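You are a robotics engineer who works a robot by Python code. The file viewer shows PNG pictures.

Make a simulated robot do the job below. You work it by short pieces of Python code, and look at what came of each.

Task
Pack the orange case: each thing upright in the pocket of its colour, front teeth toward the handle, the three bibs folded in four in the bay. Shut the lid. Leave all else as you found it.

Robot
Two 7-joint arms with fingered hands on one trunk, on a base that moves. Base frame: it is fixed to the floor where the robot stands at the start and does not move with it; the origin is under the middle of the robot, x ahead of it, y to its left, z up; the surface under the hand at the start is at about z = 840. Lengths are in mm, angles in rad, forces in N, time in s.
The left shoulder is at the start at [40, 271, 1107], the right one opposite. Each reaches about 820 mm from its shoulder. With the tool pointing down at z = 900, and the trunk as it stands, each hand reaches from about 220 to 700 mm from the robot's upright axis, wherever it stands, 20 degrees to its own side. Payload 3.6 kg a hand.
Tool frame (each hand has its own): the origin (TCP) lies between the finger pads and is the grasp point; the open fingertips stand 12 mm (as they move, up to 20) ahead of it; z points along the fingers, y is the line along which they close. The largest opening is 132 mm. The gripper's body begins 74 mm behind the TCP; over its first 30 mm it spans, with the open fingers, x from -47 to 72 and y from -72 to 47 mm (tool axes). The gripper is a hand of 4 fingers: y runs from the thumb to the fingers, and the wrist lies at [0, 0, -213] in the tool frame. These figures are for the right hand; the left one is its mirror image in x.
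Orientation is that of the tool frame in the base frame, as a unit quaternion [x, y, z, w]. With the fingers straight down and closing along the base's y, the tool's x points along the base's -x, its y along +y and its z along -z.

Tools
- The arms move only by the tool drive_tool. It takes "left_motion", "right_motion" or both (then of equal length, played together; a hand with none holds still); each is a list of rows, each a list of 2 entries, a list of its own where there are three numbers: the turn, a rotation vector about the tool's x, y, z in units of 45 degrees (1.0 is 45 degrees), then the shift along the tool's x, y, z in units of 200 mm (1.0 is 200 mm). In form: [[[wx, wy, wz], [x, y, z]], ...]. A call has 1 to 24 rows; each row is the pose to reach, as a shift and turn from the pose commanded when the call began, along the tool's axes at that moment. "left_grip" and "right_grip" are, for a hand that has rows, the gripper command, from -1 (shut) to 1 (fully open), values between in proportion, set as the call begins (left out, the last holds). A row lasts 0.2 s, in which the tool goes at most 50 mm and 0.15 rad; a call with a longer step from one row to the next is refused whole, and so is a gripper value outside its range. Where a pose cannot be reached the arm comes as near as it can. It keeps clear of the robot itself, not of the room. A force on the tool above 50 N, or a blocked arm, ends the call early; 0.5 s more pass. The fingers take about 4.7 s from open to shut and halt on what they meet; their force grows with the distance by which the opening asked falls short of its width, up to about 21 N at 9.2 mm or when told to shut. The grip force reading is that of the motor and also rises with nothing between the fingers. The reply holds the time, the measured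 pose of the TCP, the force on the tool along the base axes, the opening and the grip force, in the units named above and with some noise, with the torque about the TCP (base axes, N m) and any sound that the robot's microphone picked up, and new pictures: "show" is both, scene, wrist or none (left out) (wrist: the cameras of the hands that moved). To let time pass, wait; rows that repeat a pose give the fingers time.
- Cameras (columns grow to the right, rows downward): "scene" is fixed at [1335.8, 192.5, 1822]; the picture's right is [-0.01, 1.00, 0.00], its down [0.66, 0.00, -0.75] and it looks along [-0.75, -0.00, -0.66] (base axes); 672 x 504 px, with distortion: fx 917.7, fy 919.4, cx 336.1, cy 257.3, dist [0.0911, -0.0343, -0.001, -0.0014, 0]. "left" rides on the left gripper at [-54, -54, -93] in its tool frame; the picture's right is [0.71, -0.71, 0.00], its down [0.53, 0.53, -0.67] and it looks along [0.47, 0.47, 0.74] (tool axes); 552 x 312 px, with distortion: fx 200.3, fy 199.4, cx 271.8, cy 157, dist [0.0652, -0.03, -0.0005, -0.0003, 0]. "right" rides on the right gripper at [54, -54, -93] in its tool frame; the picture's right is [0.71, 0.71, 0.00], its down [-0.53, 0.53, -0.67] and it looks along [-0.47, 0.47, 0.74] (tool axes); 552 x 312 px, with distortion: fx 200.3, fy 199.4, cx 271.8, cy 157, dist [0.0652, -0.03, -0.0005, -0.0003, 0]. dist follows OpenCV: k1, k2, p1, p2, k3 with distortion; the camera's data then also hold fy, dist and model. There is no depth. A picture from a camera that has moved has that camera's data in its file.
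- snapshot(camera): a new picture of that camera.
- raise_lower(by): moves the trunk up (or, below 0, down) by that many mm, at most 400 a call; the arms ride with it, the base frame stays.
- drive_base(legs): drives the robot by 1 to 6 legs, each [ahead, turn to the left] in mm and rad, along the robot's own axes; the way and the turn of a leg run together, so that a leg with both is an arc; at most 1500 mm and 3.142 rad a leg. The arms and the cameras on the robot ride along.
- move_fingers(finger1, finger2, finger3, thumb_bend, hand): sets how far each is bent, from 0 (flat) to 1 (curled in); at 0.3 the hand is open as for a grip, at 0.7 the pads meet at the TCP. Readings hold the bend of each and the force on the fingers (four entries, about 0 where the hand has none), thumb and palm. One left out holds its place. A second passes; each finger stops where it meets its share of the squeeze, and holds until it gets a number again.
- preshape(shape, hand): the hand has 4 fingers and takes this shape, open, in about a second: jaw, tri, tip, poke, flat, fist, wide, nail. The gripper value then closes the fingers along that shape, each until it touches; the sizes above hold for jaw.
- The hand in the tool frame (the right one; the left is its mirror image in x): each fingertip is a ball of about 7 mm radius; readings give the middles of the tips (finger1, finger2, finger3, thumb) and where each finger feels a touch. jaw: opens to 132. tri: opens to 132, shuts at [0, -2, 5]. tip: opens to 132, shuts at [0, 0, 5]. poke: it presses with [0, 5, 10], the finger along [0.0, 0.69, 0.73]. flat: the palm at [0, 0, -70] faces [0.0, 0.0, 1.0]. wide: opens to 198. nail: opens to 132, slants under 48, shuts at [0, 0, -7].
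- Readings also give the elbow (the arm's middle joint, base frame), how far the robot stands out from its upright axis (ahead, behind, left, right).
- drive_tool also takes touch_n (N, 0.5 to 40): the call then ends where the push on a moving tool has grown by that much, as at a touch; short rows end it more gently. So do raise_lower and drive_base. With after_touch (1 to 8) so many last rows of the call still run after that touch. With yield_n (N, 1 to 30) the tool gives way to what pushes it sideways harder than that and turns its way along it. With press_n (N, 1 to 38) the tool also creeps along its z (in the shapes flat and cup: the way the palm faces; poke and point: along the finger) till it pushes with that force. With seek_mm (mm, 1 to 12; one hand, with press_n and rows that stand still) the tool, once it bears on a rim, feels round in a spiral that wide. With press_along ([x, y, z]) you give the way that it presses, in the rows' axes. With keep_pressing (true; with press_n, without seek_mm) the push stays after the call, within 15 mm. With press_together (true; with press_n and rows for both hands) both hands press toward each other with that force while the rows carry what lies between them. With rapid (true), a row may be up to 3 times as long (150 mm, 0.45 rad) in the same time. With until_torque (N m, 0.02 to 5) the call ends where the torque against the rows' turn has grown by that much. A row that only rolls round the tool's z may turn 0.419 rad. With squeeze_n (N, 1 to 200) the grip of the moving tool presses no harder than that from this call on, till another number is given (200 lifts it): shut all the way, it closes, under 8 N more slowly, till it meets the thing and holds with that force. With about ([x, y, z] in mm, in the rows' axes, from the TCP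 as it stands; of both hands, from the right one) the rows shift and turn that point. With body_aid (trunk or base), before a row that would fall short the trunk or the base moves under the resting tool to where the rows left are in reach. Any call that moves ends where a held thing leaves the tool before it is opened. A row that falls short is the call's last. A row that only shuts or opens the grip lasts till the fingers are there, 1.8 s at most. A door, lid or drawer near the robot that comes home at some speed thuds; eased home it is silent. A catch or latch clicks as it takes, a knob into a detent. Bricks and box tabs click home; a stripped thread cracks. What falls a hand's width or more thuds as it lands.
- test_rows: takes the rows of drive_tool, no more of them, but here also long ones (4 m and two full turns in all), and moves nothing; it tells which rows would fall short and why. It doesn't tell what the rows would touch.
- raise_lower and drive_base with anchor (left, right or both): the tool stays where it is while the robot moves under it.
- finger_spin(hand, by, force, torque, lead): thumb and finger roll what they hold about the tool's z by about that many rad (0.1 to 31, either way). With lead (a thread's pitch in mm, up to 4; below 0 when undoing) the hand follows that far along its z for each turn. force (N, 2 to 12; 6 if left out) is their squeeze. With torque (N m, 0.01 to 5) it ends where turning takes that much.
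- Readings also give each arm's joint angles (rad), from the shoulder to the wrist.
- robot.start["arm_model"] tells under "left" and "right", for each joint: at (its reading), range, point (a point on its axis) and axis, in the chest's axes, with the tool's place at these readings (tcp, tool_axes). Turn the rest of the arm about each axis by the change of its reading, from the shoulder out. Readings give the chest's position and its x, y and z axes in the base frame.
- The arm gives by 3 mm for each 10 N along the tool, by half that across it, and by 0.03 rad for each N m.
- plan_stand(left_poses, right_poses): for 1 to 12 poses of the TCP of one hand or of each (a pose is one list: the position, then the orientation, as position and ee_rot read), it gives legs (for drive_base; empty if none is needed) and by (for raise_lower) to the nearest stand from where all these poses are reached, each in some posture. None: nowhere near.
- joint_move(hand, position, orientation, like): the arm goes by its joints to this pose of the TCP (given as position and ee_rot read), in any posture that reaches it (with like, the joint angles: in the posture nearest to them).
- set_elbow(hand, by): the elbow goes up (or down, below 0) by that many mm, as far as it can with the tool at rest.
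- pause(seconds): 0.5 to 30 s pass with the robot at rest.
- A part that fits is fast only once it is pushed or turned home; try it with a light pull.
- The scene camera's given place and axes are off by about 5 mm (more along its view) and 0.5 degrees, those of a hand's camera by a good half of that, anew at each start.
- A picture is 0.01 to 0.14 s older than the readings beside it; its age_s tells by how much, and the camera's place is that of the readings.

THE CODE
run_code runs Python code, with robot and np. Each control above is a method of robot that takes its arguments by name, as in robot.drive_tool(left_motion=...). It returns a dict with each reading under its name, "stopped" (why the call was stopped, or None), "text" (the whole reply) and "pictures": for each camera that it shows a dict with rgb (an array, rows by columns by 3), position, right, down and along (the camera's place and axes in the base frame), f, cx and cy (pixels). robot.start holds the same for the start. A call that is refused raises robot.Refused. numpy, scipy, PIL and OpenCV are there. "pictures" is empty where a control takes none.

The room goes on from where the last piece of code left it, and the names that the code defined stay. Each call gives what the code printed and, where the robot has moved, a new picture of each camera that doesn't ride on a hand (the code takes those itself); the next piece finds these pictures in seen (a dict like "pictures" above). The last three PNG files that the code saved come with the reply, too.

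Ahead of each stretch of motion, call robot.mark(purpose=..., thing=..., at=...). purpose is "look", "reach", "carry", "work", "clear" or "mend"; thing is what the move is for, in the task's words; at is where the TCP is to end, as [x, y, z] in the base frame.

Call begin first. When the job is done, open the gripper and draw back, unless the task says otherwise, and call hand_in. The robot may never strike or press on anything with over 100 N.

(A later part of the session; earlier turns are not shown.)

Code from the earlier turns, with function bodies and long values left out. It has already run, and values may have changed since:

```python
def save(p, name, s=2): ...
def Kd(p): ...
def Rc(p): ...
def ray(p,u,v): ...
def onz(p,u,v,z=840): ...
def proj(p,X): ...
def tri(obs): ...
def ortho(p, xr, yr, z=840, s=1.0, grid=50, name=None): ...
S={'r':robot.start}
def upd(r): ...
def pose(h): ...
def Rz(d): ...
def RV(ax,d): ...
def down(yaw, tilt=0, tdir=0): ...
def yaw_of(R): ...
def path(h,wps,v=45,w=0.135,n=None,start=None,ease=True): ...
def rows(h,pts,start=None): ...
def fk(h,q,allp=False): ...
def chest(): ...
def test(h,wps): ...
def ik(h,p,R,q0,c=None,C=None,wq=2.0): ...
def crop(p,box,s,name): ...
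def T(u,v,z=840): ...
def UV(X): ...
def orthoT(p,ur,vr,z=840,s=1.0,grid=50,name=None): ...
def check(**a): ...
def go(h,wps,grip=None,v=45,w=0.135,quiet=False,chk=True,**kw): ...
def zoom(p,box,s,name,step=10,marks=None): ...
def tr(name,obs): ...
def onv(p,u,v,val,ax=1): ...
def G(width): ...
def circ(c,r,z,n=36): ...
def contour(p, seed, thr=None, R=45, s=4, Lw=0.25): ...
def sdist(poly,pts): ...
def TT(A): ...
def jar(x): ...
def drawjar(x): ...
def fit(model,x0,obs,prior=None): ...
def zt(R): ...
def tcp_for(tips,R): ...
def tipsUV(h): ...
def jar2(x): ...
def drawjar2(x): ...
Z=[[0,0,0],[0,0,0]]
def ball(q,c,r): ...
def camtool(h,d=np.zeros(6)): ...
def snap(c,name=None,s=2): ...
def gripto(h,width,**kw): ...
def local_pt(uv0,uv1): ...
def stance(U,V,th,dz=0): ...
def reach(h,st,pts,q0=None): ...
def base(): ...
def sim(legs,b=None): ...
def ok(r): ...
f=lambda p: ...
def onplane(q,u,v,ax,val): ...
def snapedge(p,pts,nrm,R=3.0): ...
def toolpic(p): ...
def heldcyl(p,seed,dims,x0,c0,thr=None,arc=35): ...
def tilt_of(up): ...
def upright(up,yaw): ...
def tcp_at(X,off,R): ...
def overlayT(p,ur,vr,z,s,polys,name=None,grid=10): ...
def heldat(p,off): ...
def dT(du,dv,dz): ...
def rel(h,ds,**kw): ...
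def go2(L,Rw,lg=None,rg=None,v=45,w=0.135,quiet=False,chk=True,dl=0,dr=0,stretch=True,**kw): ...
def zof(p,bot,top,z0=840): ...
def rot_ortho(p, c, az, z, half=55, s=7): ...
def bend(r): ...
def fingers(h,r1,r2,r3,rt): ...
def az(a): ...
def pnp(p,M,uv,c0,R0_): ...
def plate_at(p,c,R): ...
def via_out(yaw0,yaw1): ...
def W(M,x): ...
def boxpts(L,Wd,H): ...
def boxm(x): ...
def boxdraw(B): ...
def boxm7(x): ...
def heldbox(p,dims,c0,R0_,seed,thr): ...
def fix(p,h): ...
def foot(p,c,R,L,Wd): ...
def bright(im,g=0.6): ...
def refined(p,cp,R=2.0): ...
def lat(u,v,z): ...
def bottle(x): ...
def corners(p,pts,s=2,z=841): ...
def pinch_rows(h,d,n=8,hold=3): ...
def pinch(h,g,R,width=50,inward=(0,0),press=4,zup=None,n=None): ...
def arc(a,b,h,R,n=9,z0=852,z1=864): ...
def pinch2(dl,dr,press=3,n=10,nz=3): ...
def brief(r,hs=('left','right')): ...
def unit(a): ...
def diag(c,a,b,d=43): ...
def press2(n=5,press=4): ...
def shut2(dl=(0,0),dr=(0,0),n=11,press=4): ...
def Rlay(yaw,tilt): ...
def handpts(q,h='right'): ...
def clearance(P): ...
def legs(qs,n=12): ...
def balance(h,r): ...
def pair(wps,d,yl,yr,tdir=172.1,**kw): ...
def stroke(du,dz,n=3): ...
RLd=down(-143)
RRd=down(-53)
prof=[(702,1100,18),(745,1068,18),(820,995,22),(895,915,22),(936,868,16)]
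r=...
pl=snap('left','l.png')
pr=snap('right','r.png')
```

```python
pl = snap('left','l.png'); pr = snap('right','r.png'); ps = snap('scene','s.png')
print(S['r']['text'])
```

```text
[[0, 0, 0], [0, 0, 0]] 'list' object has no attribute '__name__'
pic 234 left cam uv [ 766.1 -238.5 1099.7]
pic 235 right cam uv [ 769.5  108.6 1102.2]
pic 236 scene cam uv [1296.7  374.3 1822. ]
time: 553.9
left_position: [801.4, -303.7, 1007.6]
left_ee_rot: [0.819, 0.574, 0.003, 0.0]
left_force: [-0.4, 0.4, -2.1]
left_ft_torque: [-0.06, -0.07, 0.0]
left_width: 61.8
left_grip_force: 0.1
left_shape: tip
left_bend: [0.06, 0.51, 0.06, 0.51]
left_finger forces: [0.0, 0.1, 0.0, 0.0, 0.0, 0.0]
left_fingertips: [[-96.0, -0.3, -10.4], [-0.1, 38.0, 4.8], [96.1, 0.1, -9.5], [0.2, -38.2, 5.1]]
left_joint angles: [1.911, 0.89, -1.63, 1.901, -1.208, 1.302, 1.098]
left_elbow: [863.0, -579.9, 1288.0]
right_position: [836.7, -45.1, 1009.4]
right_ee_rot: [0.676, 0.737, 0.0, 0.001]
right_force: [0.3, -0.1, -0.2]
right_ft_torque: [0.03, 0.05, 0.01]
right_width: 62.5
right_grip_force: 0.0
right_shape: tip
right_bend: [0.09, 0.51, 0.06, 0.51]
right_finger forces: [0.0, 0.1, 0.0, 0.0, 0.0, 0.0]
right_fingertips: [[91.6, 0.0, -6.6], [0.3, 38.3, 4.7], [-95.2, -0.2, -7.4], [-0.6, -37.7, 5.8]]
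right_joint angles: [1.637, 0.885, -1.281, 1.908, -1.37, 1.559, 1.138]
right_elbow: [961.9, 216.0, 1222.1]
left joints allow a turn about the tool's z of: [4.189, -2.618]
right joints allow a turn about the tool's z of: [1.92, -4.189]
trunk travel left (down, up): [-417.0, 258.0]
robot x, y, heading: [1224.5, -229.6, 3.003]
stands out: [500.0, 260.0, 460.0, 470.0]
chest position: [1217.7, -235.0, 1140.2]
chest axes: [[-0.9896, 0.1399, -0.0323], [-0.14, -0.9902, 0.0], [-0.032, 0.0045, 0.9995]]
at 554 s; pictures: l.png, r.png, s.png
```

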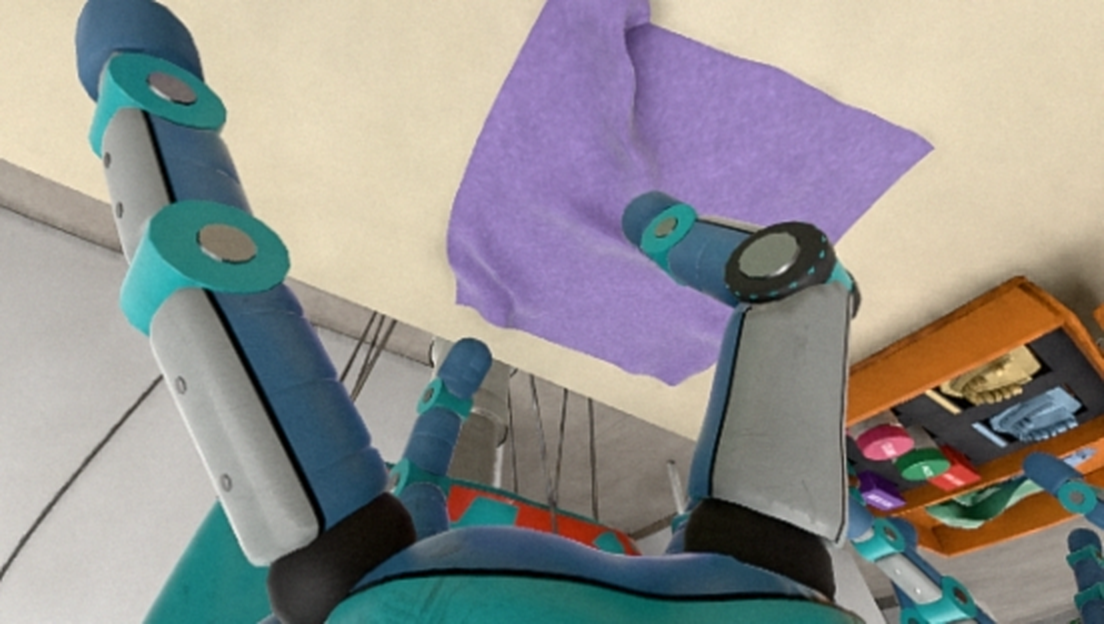

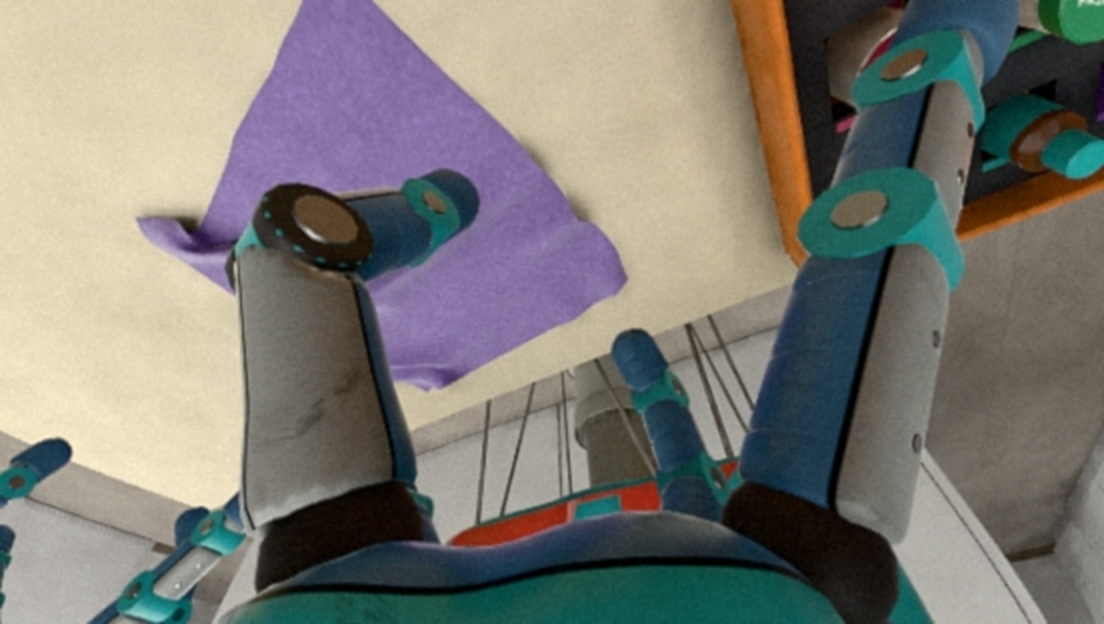

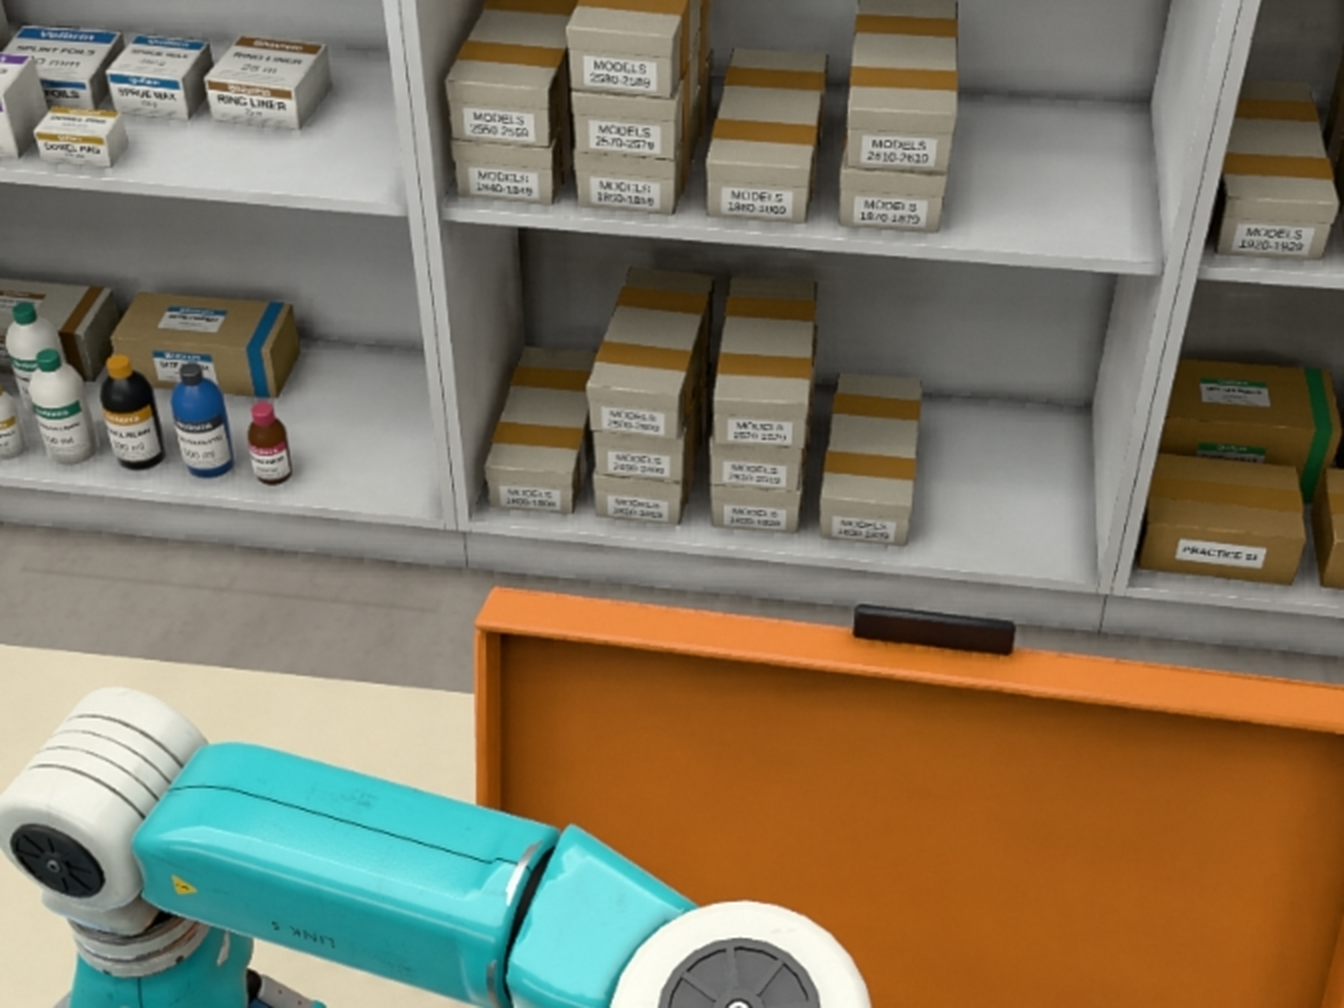

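```python
orthoT(pl,(660,1050),(-280,120),z=842,s=2.0,grid=50,name='ol.png')
orthoT(pr,(660,1050),(-280,120),z=842,s=2.0,grid=50,name='or.png')
zoom(pl,(210,0,480,200),4,'zl.png')
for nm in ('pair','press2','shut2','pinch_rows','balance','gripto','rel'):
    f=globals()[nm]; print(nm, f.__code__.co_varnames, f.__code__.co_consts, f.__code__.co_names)
```

```text
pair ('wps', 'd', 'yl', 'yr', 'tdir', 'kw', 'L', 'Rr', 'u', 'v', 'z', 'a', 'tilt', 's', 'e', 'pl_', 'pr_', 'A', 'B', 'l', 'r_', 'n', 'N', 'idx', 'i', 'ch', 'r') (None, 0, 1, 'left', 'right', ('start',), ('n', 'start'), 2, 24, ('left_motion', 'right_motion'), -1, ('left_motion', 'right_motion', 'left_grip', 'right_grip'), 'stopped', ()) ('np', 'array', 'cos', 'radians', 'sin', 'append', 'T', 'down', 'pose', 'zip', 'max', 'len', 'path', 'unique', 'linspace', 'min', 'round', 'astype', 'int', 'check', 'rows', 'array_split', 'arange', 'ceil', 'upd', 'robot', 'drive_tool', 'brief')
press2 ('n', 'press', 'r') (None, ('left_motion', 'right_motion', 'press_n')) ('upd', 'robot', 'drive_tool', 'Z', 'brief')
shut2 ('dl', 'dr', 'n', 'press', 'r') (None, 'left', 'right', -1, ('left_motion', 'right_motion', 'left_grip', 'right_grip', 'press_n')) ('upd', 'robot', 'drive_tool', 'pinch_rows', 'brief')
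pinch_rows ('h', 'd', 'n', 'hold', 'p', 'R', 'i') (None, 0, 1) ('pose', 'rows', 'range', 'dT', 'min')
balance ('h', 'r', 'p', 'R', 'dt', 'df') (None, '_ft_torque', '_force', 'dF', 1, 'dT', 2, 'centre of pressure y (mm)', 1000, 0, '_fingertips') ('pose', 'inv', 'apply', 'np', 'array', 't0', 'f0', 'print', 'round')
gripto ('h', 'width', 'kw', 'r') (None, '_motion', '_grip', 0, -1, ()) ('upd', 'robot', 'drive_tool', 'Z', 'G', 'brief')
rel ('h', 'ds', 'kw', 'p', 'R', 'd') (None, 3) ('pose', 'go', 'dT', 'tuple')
at 554 s; pictures: ol.png, or.png, zl.png
```

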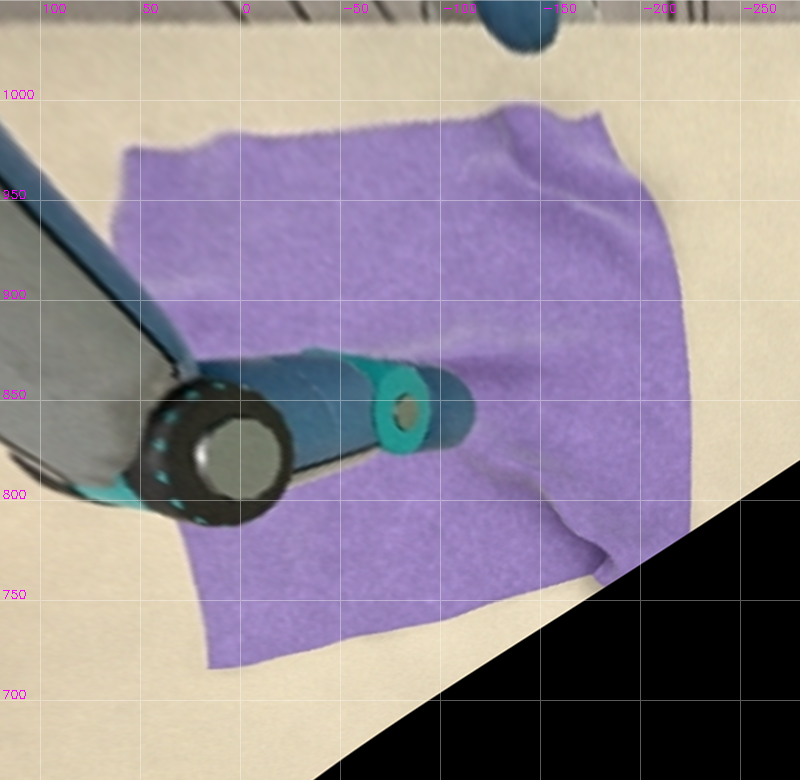

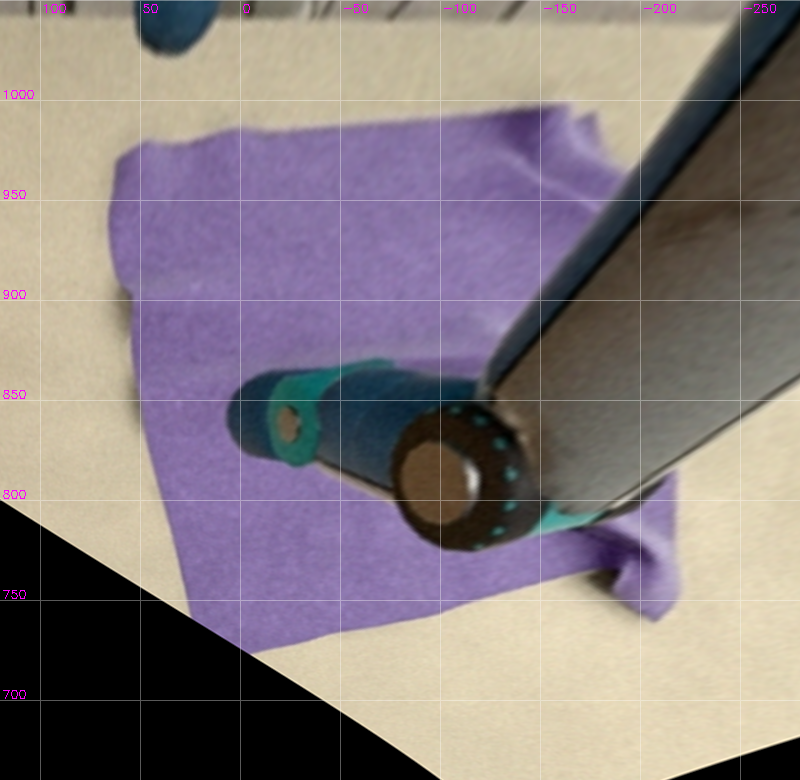

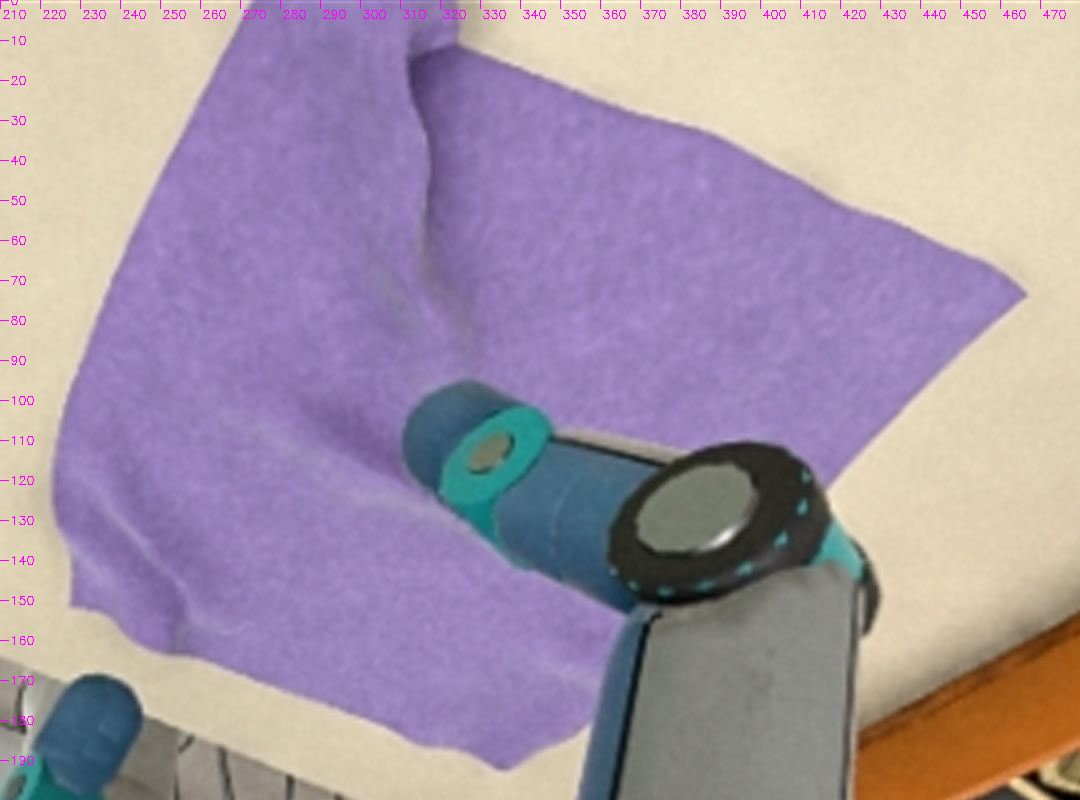

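```python
robot.mark(purpose='reach', thing='purple bib', at=list(T(867,-200,854)))
print(test('left',[(T(867,-200,900),down(-94)),(T(867,-200,858),down(-94))])['text'])
print(test('right',[(T(847,26,900),down(-91)),(T(847,26,858),down(-91))])['text'])
r=go2([(T(865,-200,910),down(-94)),(T(867,-200,872),down(-94),20)],[(T(846,28,910),down(-91)),(T(847,26,872),down(-91),20)],lg=G(60),rg=G(60))
t0={h:np.array(r[h+'_ft_torque']) for h in ('left','right')}; f0={h:np.array(r[h+'_force']) for h in ('left','right')}
pl = snap('left','l.png'); pr = snap('right','r.png')
print(tipsUV('left'),tipsUV('right'))
```

```text
every row is in reach
every row is in reach
left fingertips at the last pose, as now bent (base frame): [[824.0, -414.0, 868.0], [869.0, -320.0, 852.0], [838.0, -222.0, 867.0], [793.0, -315.0, 853.0]]
every row is in reach
every row is in reach
right fingertips at the last pose, as now bent (base frame): [[844.0, 2.0, 865.0], [880.0, -91.0, 853.0], [841.0, -185.0, 866.0], [804.0, -90.0, 853.0]]
t 555.5 stopped: None | base [1244.4  -59.1  180. ]
  left uv [ 867.4 -200.5  872.1] yaw -94.0 lean 0.3 F [-0.6, 0.3, -1.9] w 60.3 gf 0.0 q [1.74, 0.8, -1.83, 2.03, -1.52, 1.05, 1.58]
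  right uv [847.1  25.5 872.1] yaw -90.8 lean 0.3 F [0.1, -0.1, -0.1] w 60.7 gf 0.0 q [1.48, 0.67, -1.46, 1.87, -1.64, 1.37, 1.37]
pic 237 left cam uv [ 813.4 -264.3  965.1]
pic 238 right cam uv [786.1  69.5 965.3]
[[ 873.6 -296.2  882.9]
 [ 904.4 -198.   867. ]
 [ 860.9 -104.6  881.2]
 [ 829.8 -202.9  867.4]] [[836.4 115.4 877.7]
 [883.6  29.8 866.9]
 [858.7 -69.1 879. ]
 [811.5  20.9 866.9]]
at 556 s; pictures: scene, l.png, r.png
```

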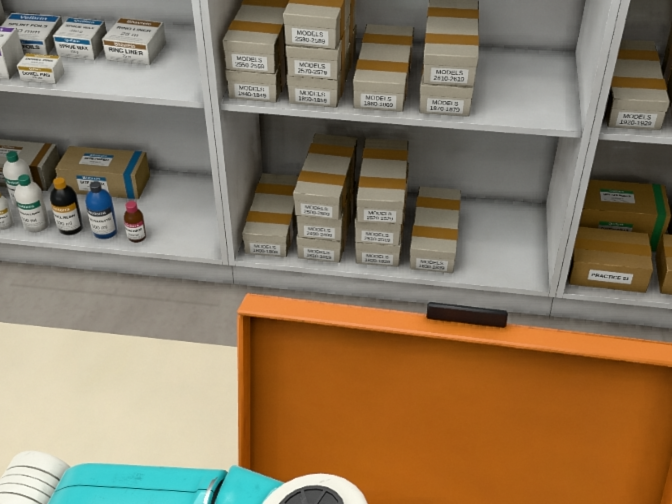

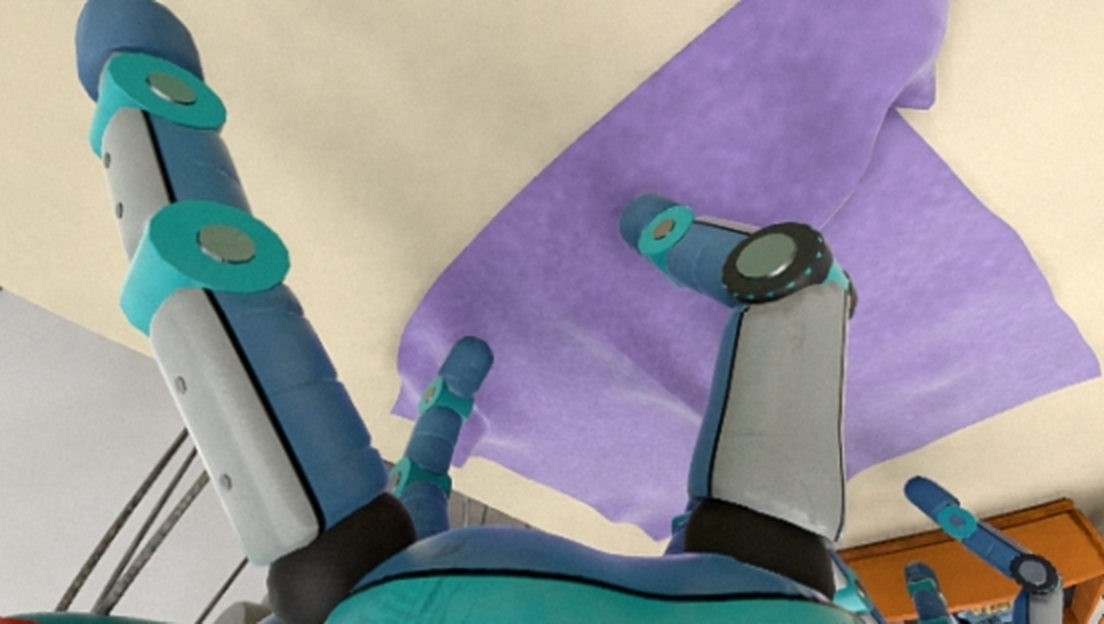

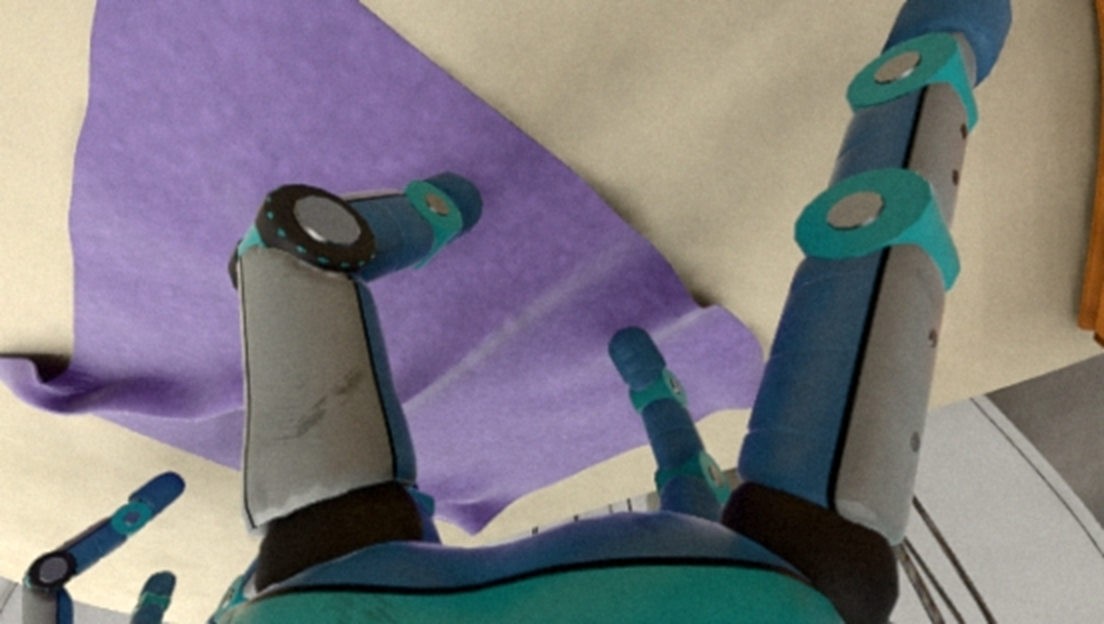

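```python
orthoT(pl,(690,1020),(-280,-40),z=842,s=3.0,grid=25,name='ol.png')
orthoT(pr,(690,1020),(-130,110),z=842,s=3.0,grid=25,name='or.png')
```

```text
at 556 s; pictures: ol.png, or.png
```

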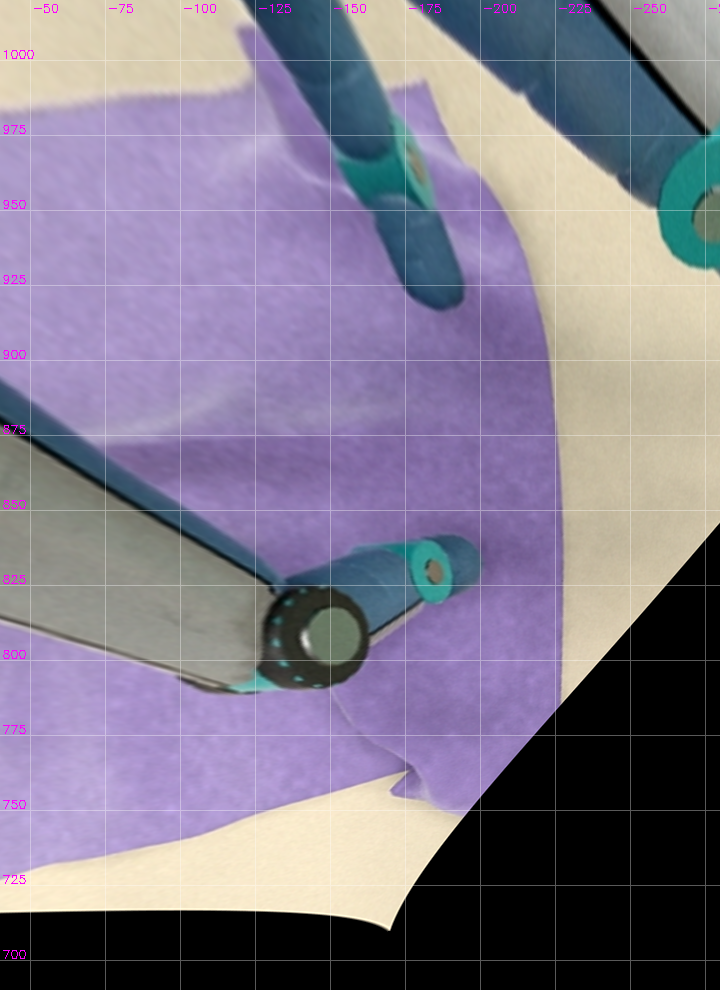

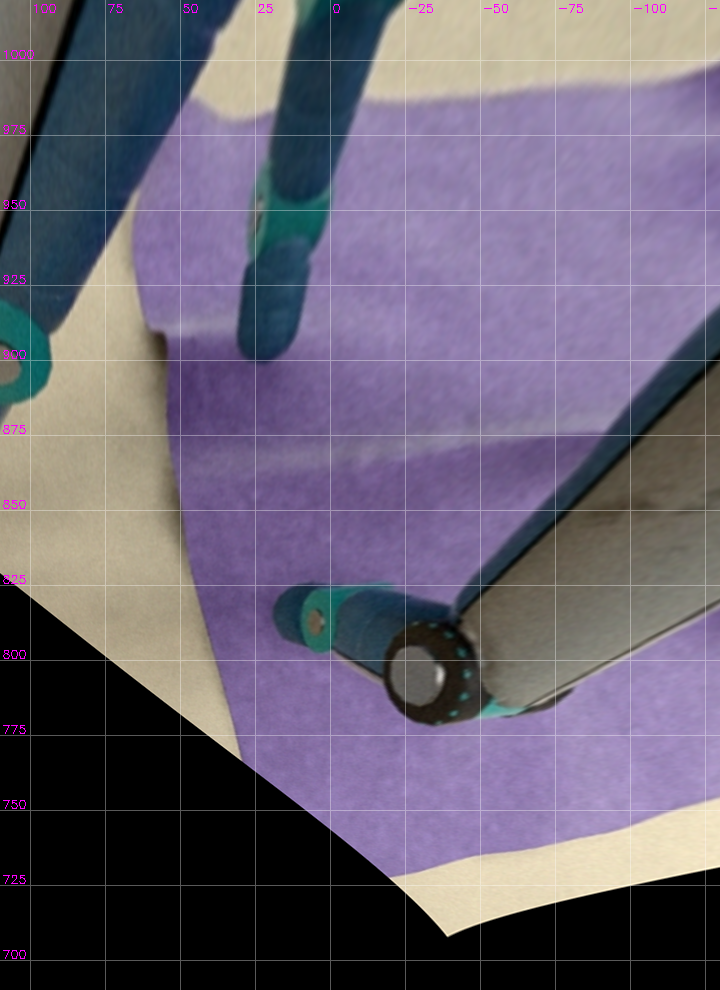

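```python
robot.mark(purpose='reach', thing='purple bib', at=list(T(868,-201,851)))
def tiltx(R,a):
    from scipy.spatial.transform import Rotation as Rot
    return R*Rot.from_rotvec([a*np.pi/4,0,0])
r=go2([(T(868,-201,854),tiltx(down(-94),-0.010),10)],[(T(847,27,854),tiltx(down(-91),-0.010),10)])
r=press2(5,6)
r=S['r']
for h in ('left','right'): balance(h,r); print(r[h+'_finger forces'])
print(tipsUV('left'),tipsUV('right'))
```

```text
t 556.5 stopped: None | base [1244.4  -59.   180. ]
  left uv [ 866.6 -201.3  853.8] yaw -94.1 lean 0.0 F [-0.8, 0.3, -1.7] w 60.3 gf 0.0 q [1.71, 0.79, -1.84, 2.02, -1.57, 1.03, 1.59]
  right uv [846.6  27.9 853.7] yaw -91.5 lean 0.3 F [0.1, -0.2, 0.1] w 60.7 gf 0.1 q [1.44, 0.67, -1.48, 1.86, -1.68, 1.34, 1.37]
t 557.9 stopped: None | base [1244.4  -59.   180. ]
  left uv [ 867.4 -200.7  850.4] yaw -94.1 lean 0.1 F [-0.7, -1.5, 7.2] w 61.0 gf 0.1 q [1.7, 0.78, -1.85, 2.01, -1.58, 1.02, 1.59]
  right uv [846.8  27.7 851.3] yaw -91.5 lean 0.3 F [0.8, 1.1, 7.4] w 59.6 gf 0.1 q [1.44, 0.66, -1.48, 1.85, -1.68, 1.34, 1.36]
left dF [-1.8  0.  -9.1] dT [-0.1  0.   0. ] centre of pressure y (mm) 5.4 [[-96.0, -0.3, -10.4], [-0.2, 35.9, 5.7], [96.1, 0.1, -9.5], [0.2, -37.7, 4.6]]
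[0.0, 0.0, 0.0, 0.0, 0.1, 0.0]
right dF [ 1.2  0.7 -7.5] dT [-0.1  0.  -0. ] centre of pressure y (mm) 17.3 [[90.6, 0.4, -5.1], [-0.2, 36.7, 5.2], [-95.2, -0.2, -7.4], [-0.2, -35.9, 5.2]]
[0.0, 0.1, 0.1, 0.1, 0.1, 0.0]
[[ 873.4 -296.5  860.7]
 [ 903.2 -198.5  844.6]
 [ 861.2 -104.8  860. ]
 [ 829.8 -203.   845.9]] [[837.1 117.7 856. ]
 [883.3  31.6 846.2]
 [857.3 -66.9 859.1]
 [811.2  23.4 846. ]]
at 558 s; pictures: scene
```

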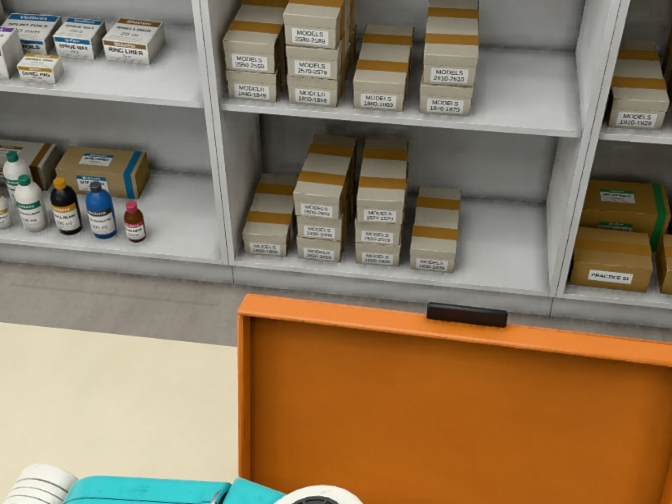

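```python
robot.mark(purpose='work', thing='purple bib', at=list(T(867,-201,851)))
n=11
r=upd(robot.drive_tool(left_motion=[[[-0.001,0,0],[0,0,0]]]*n,right_motion=[[[-0.006,0,0],[0,0,0]]]*n,left_grip=-1,right_grip=-1,press_n=6)); r=S['r']; brief(r)
pl = snap('left','l.png'); pr = snap('right','r.png')
print(tipsUV('left'),tipsUV('right'))
```

```text
t 560.6 stopped: None | base [1244.4  -59.1  180. ]
  left uv [ 867.8 -200.2  850.6] yaw -94.1 lean 0.2 F [0.2, 0.6, 5.2] w 9.6 gf 0.0 q [1.7, 0.78, -1.84, 2.01, -1.58, 1.02, 1.6]
  right uv [847.   26.8 852.4] yaw -91.3 lean 0.6 F [0.6, -0.3, 8.1] w 0.0 gf 15.5 q [1.44, 0.66, -1.48, 1.84, -1.67, 1.34, 1.36]
pic 239 left cam uv [ 813.9 -264.6  943.6]
pic 240 right cam uv [784.8  72.2 943.3]
[[ 873.8 -296.1  860.7]
 [ 878.  -199.4  845.7]
 [ 861.6 -104.4  860.4]
 [ 856.  -200.9  844.8]] [[835.4 122.4 861. ]
 [855.6  28.  846. ]
 [857.3 -67.1 861.2]
 [839.5  25.5 846.2]]
at 561 s; pictures: scene, l.png, r.png
```

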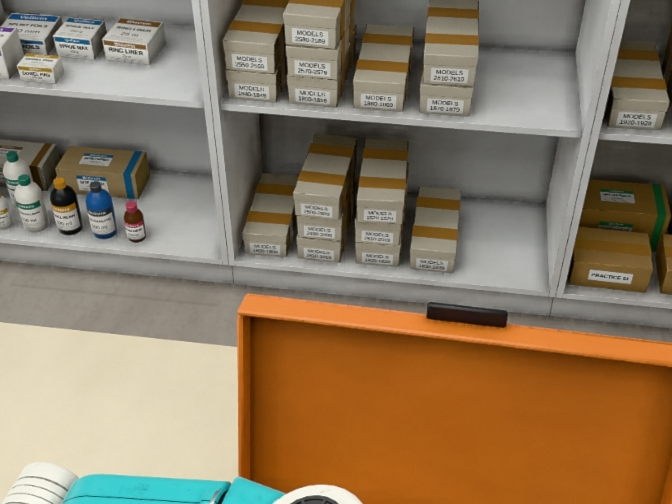

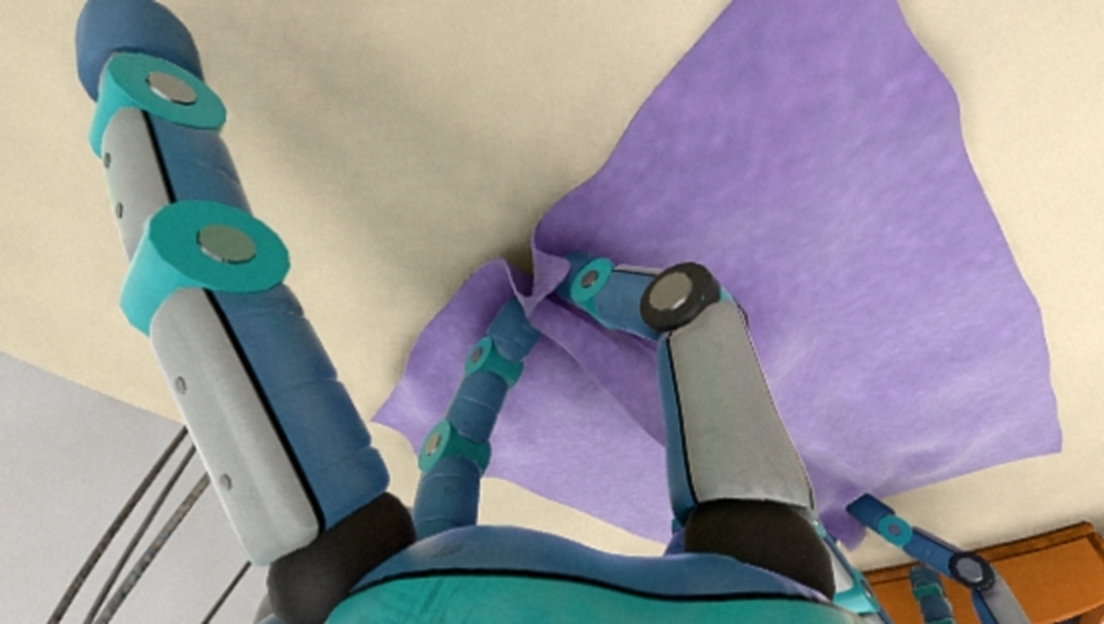

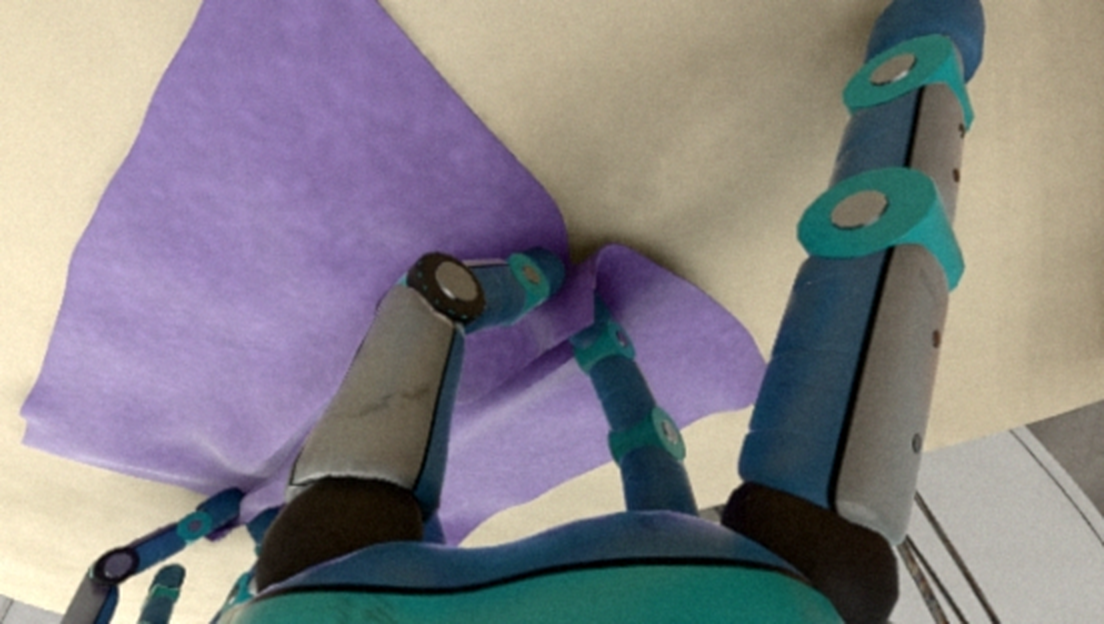

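```python
r=upd(robot.drive_tool(left_motion=[Z]*3,right_motion=[Z]*3,left_grip=-1,right_grip=-1,press_n=4)); r=S['r']; brief(r)
pl = snap('left','l.png'); pr = snap('right','r.png')
orthoT(pl,(690,1020),(-280,100),z=842,s=2.4,grid=25,name='ol.png')
orthoT(pr,(690,1020),(-280,100),z=842,s=2.4,grid=25,name='or.png')
```

```text
t 563.5 stopped: None | base [1244.4  -59.   180. ]
  left uv [ 867.3 -200.5  850. ] yaw -94.1 lean 0.3 F [-1.0, 1.1, 3.7] w 5.5 gf 21.1 q [1.7, 0.78, -1.85, 2.01, -1.58, 1.02, 1.6]
  right uv [846.8  27.3 851.5] yaw -91.3 lean 0.7 F [0.4, -1.4, 2.7] w 1.1 gf 20.3 q [1.44, 0.66, -1.48, 1.84, -1.67, 1.34, 1.35]
pic 241 left cam uv [ 813.4 -265.   942.4]
pic 242 right cam uv [784.7  72.6 943.5]
at 564 s; pictures: scene, r.png, ol.png, or.png
```

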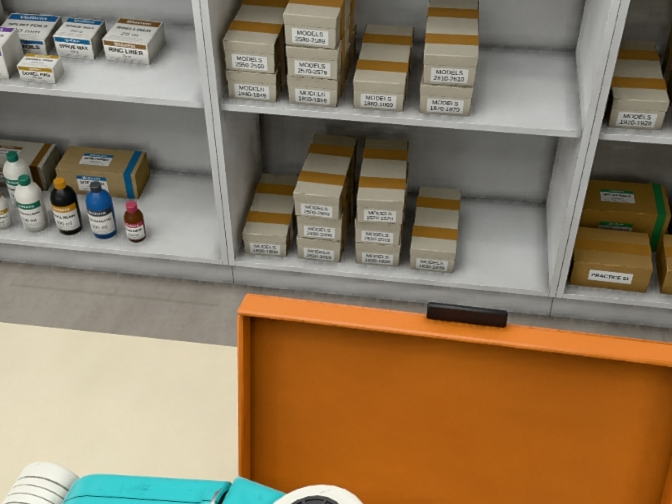

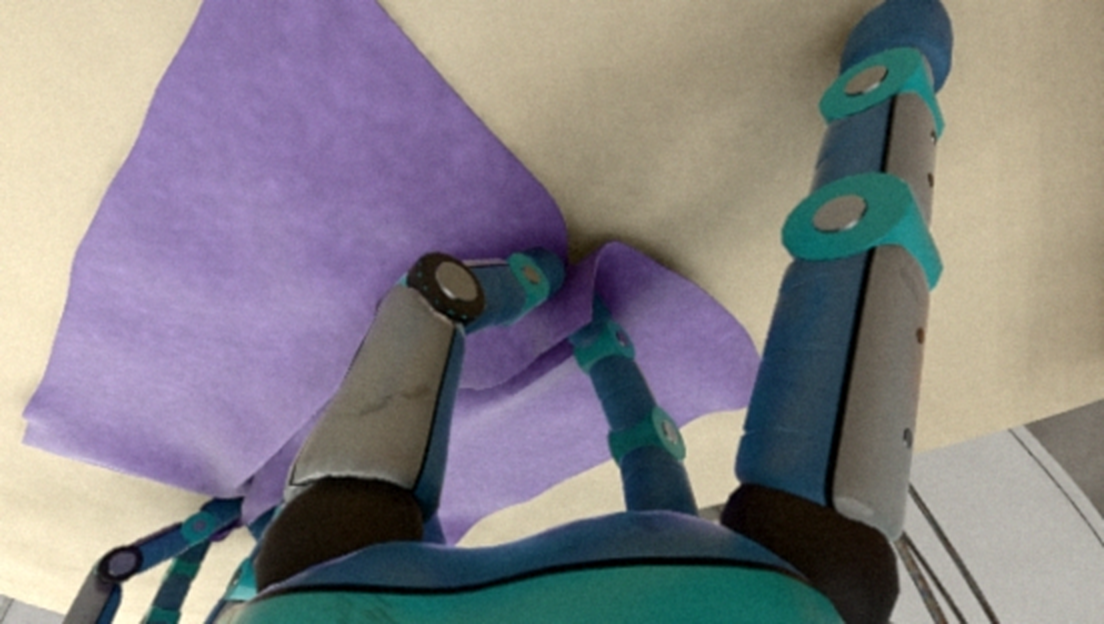

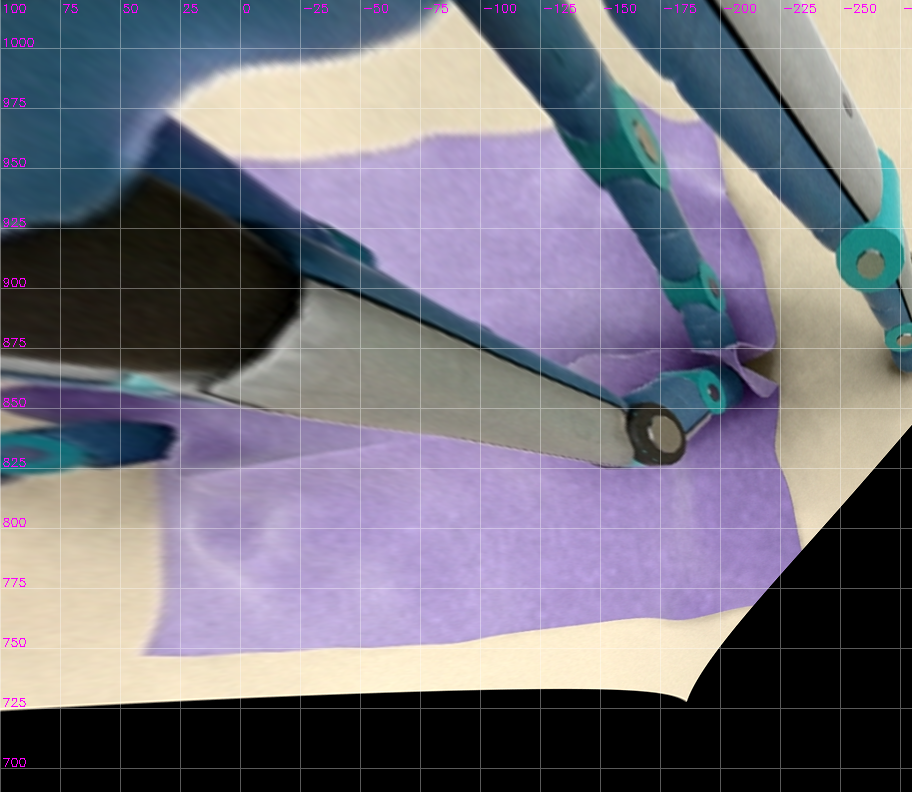

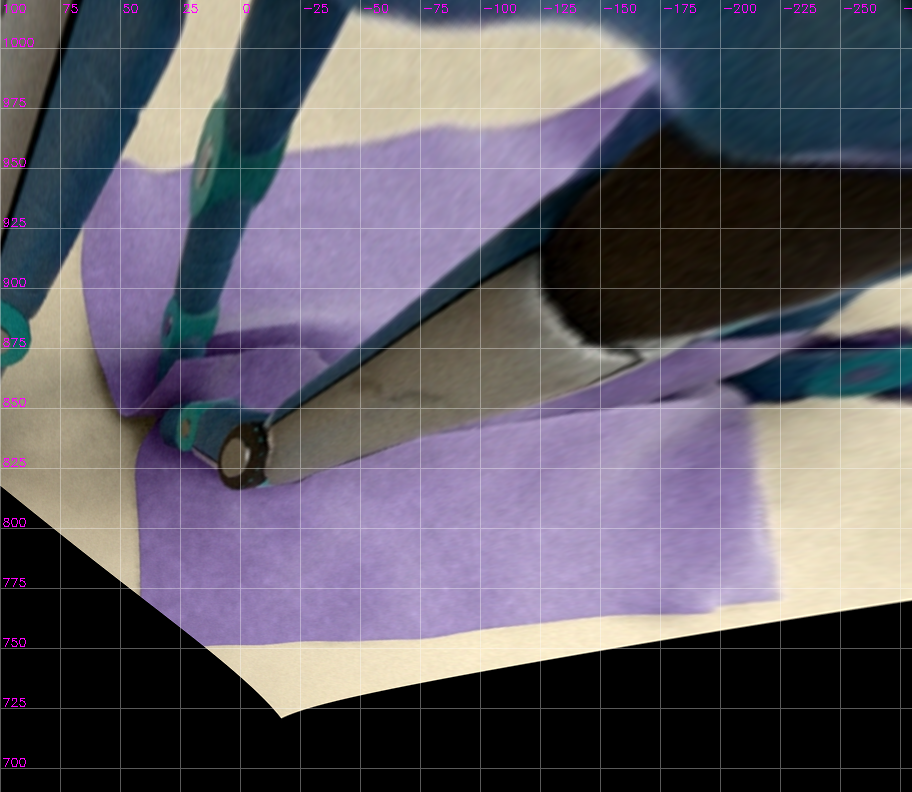

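```python
robot.mark(purpose='work', thing='purple bib', at=list(T(867,-200,915)))
r=pair([(857,-86.5,875,95,0,8),(857,-86.5,918,95,0,14)],113,-189,-186.3)
pl = snap('left','l.png'); pr = snap('right','r.png')
```

```text
t 566.4 stopped: None | base [1244.4  -59.   180. ]
  left uv [ 866.4 -199.2  915.1] yaw -94.0 lean 0.4 F [-0.8, 0.6, -2.2] w 5.5 gf 20.7 q [1.8, 0.85, -1.76, 2.05, -1.42, 1.13, 1.54]
  right uv [847.3  26.3 916.2] yaw -91.3 lean 0.1 F [0.1, -0.2, -0.4] w 1.1 gf 20.6 q [1.54, 0.71, -1.4, 1.9, -1.56, 1.43, 1.37]
pic 243 left cam uv [ 812.2 -263.  1008.2]
pic 244 right cam uv [ 786.6   71.  1009.4]
at 566 s; pictures: scene, l.png, r.png
```

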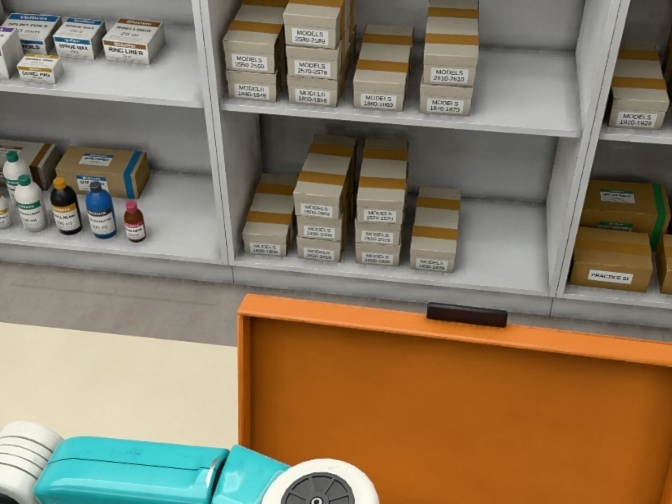

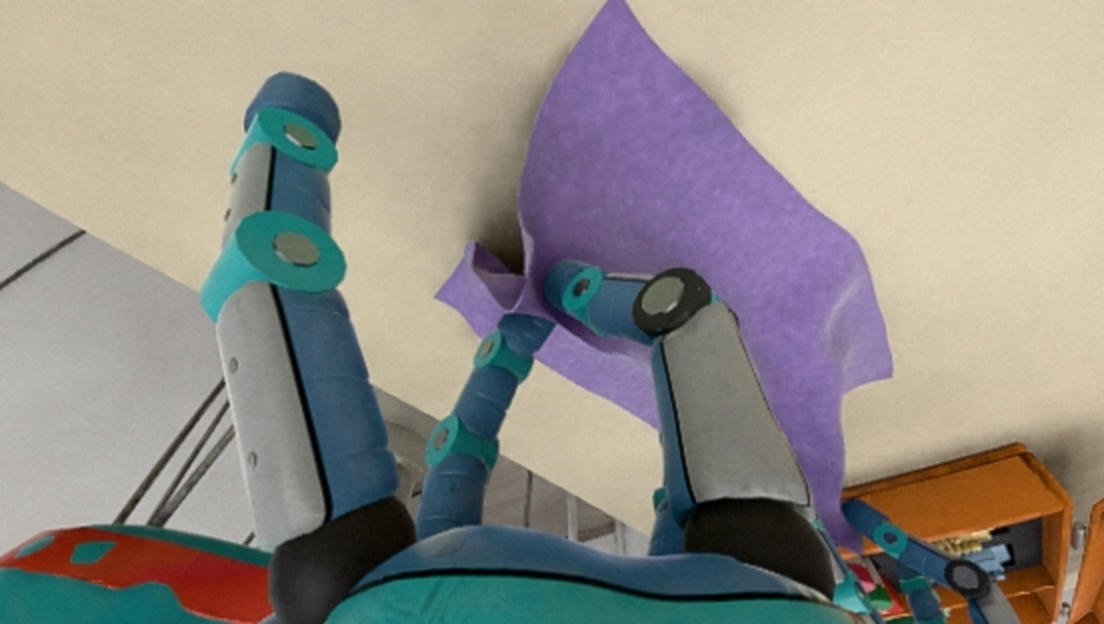

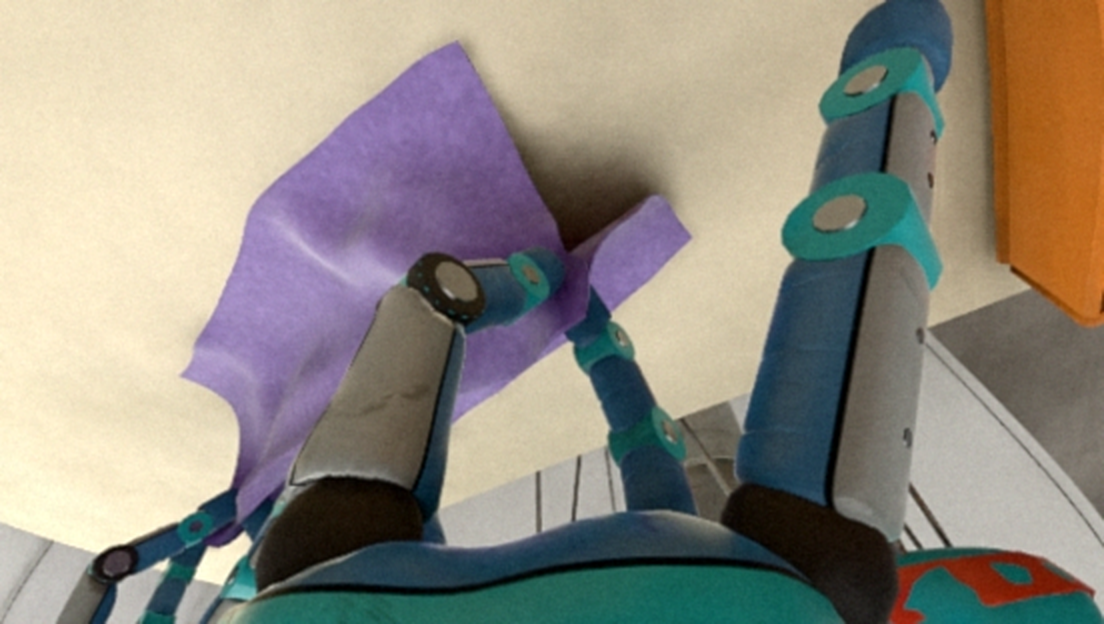

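```python
print('left cam');corners(pl,[(615,-3),(435,295),(892,376),(472,240)])
print('right cam');corners(pr,[(457,41),(692,237),(182,375),(657,195)])
zoom(pl,(205,80,345,200),7,'zl.png'); zoom(pr,(230,80,370,200),7,'zr.png')
```

```text
left cam
right cam
at 566 s; pictures: zl.png, zr.png
```

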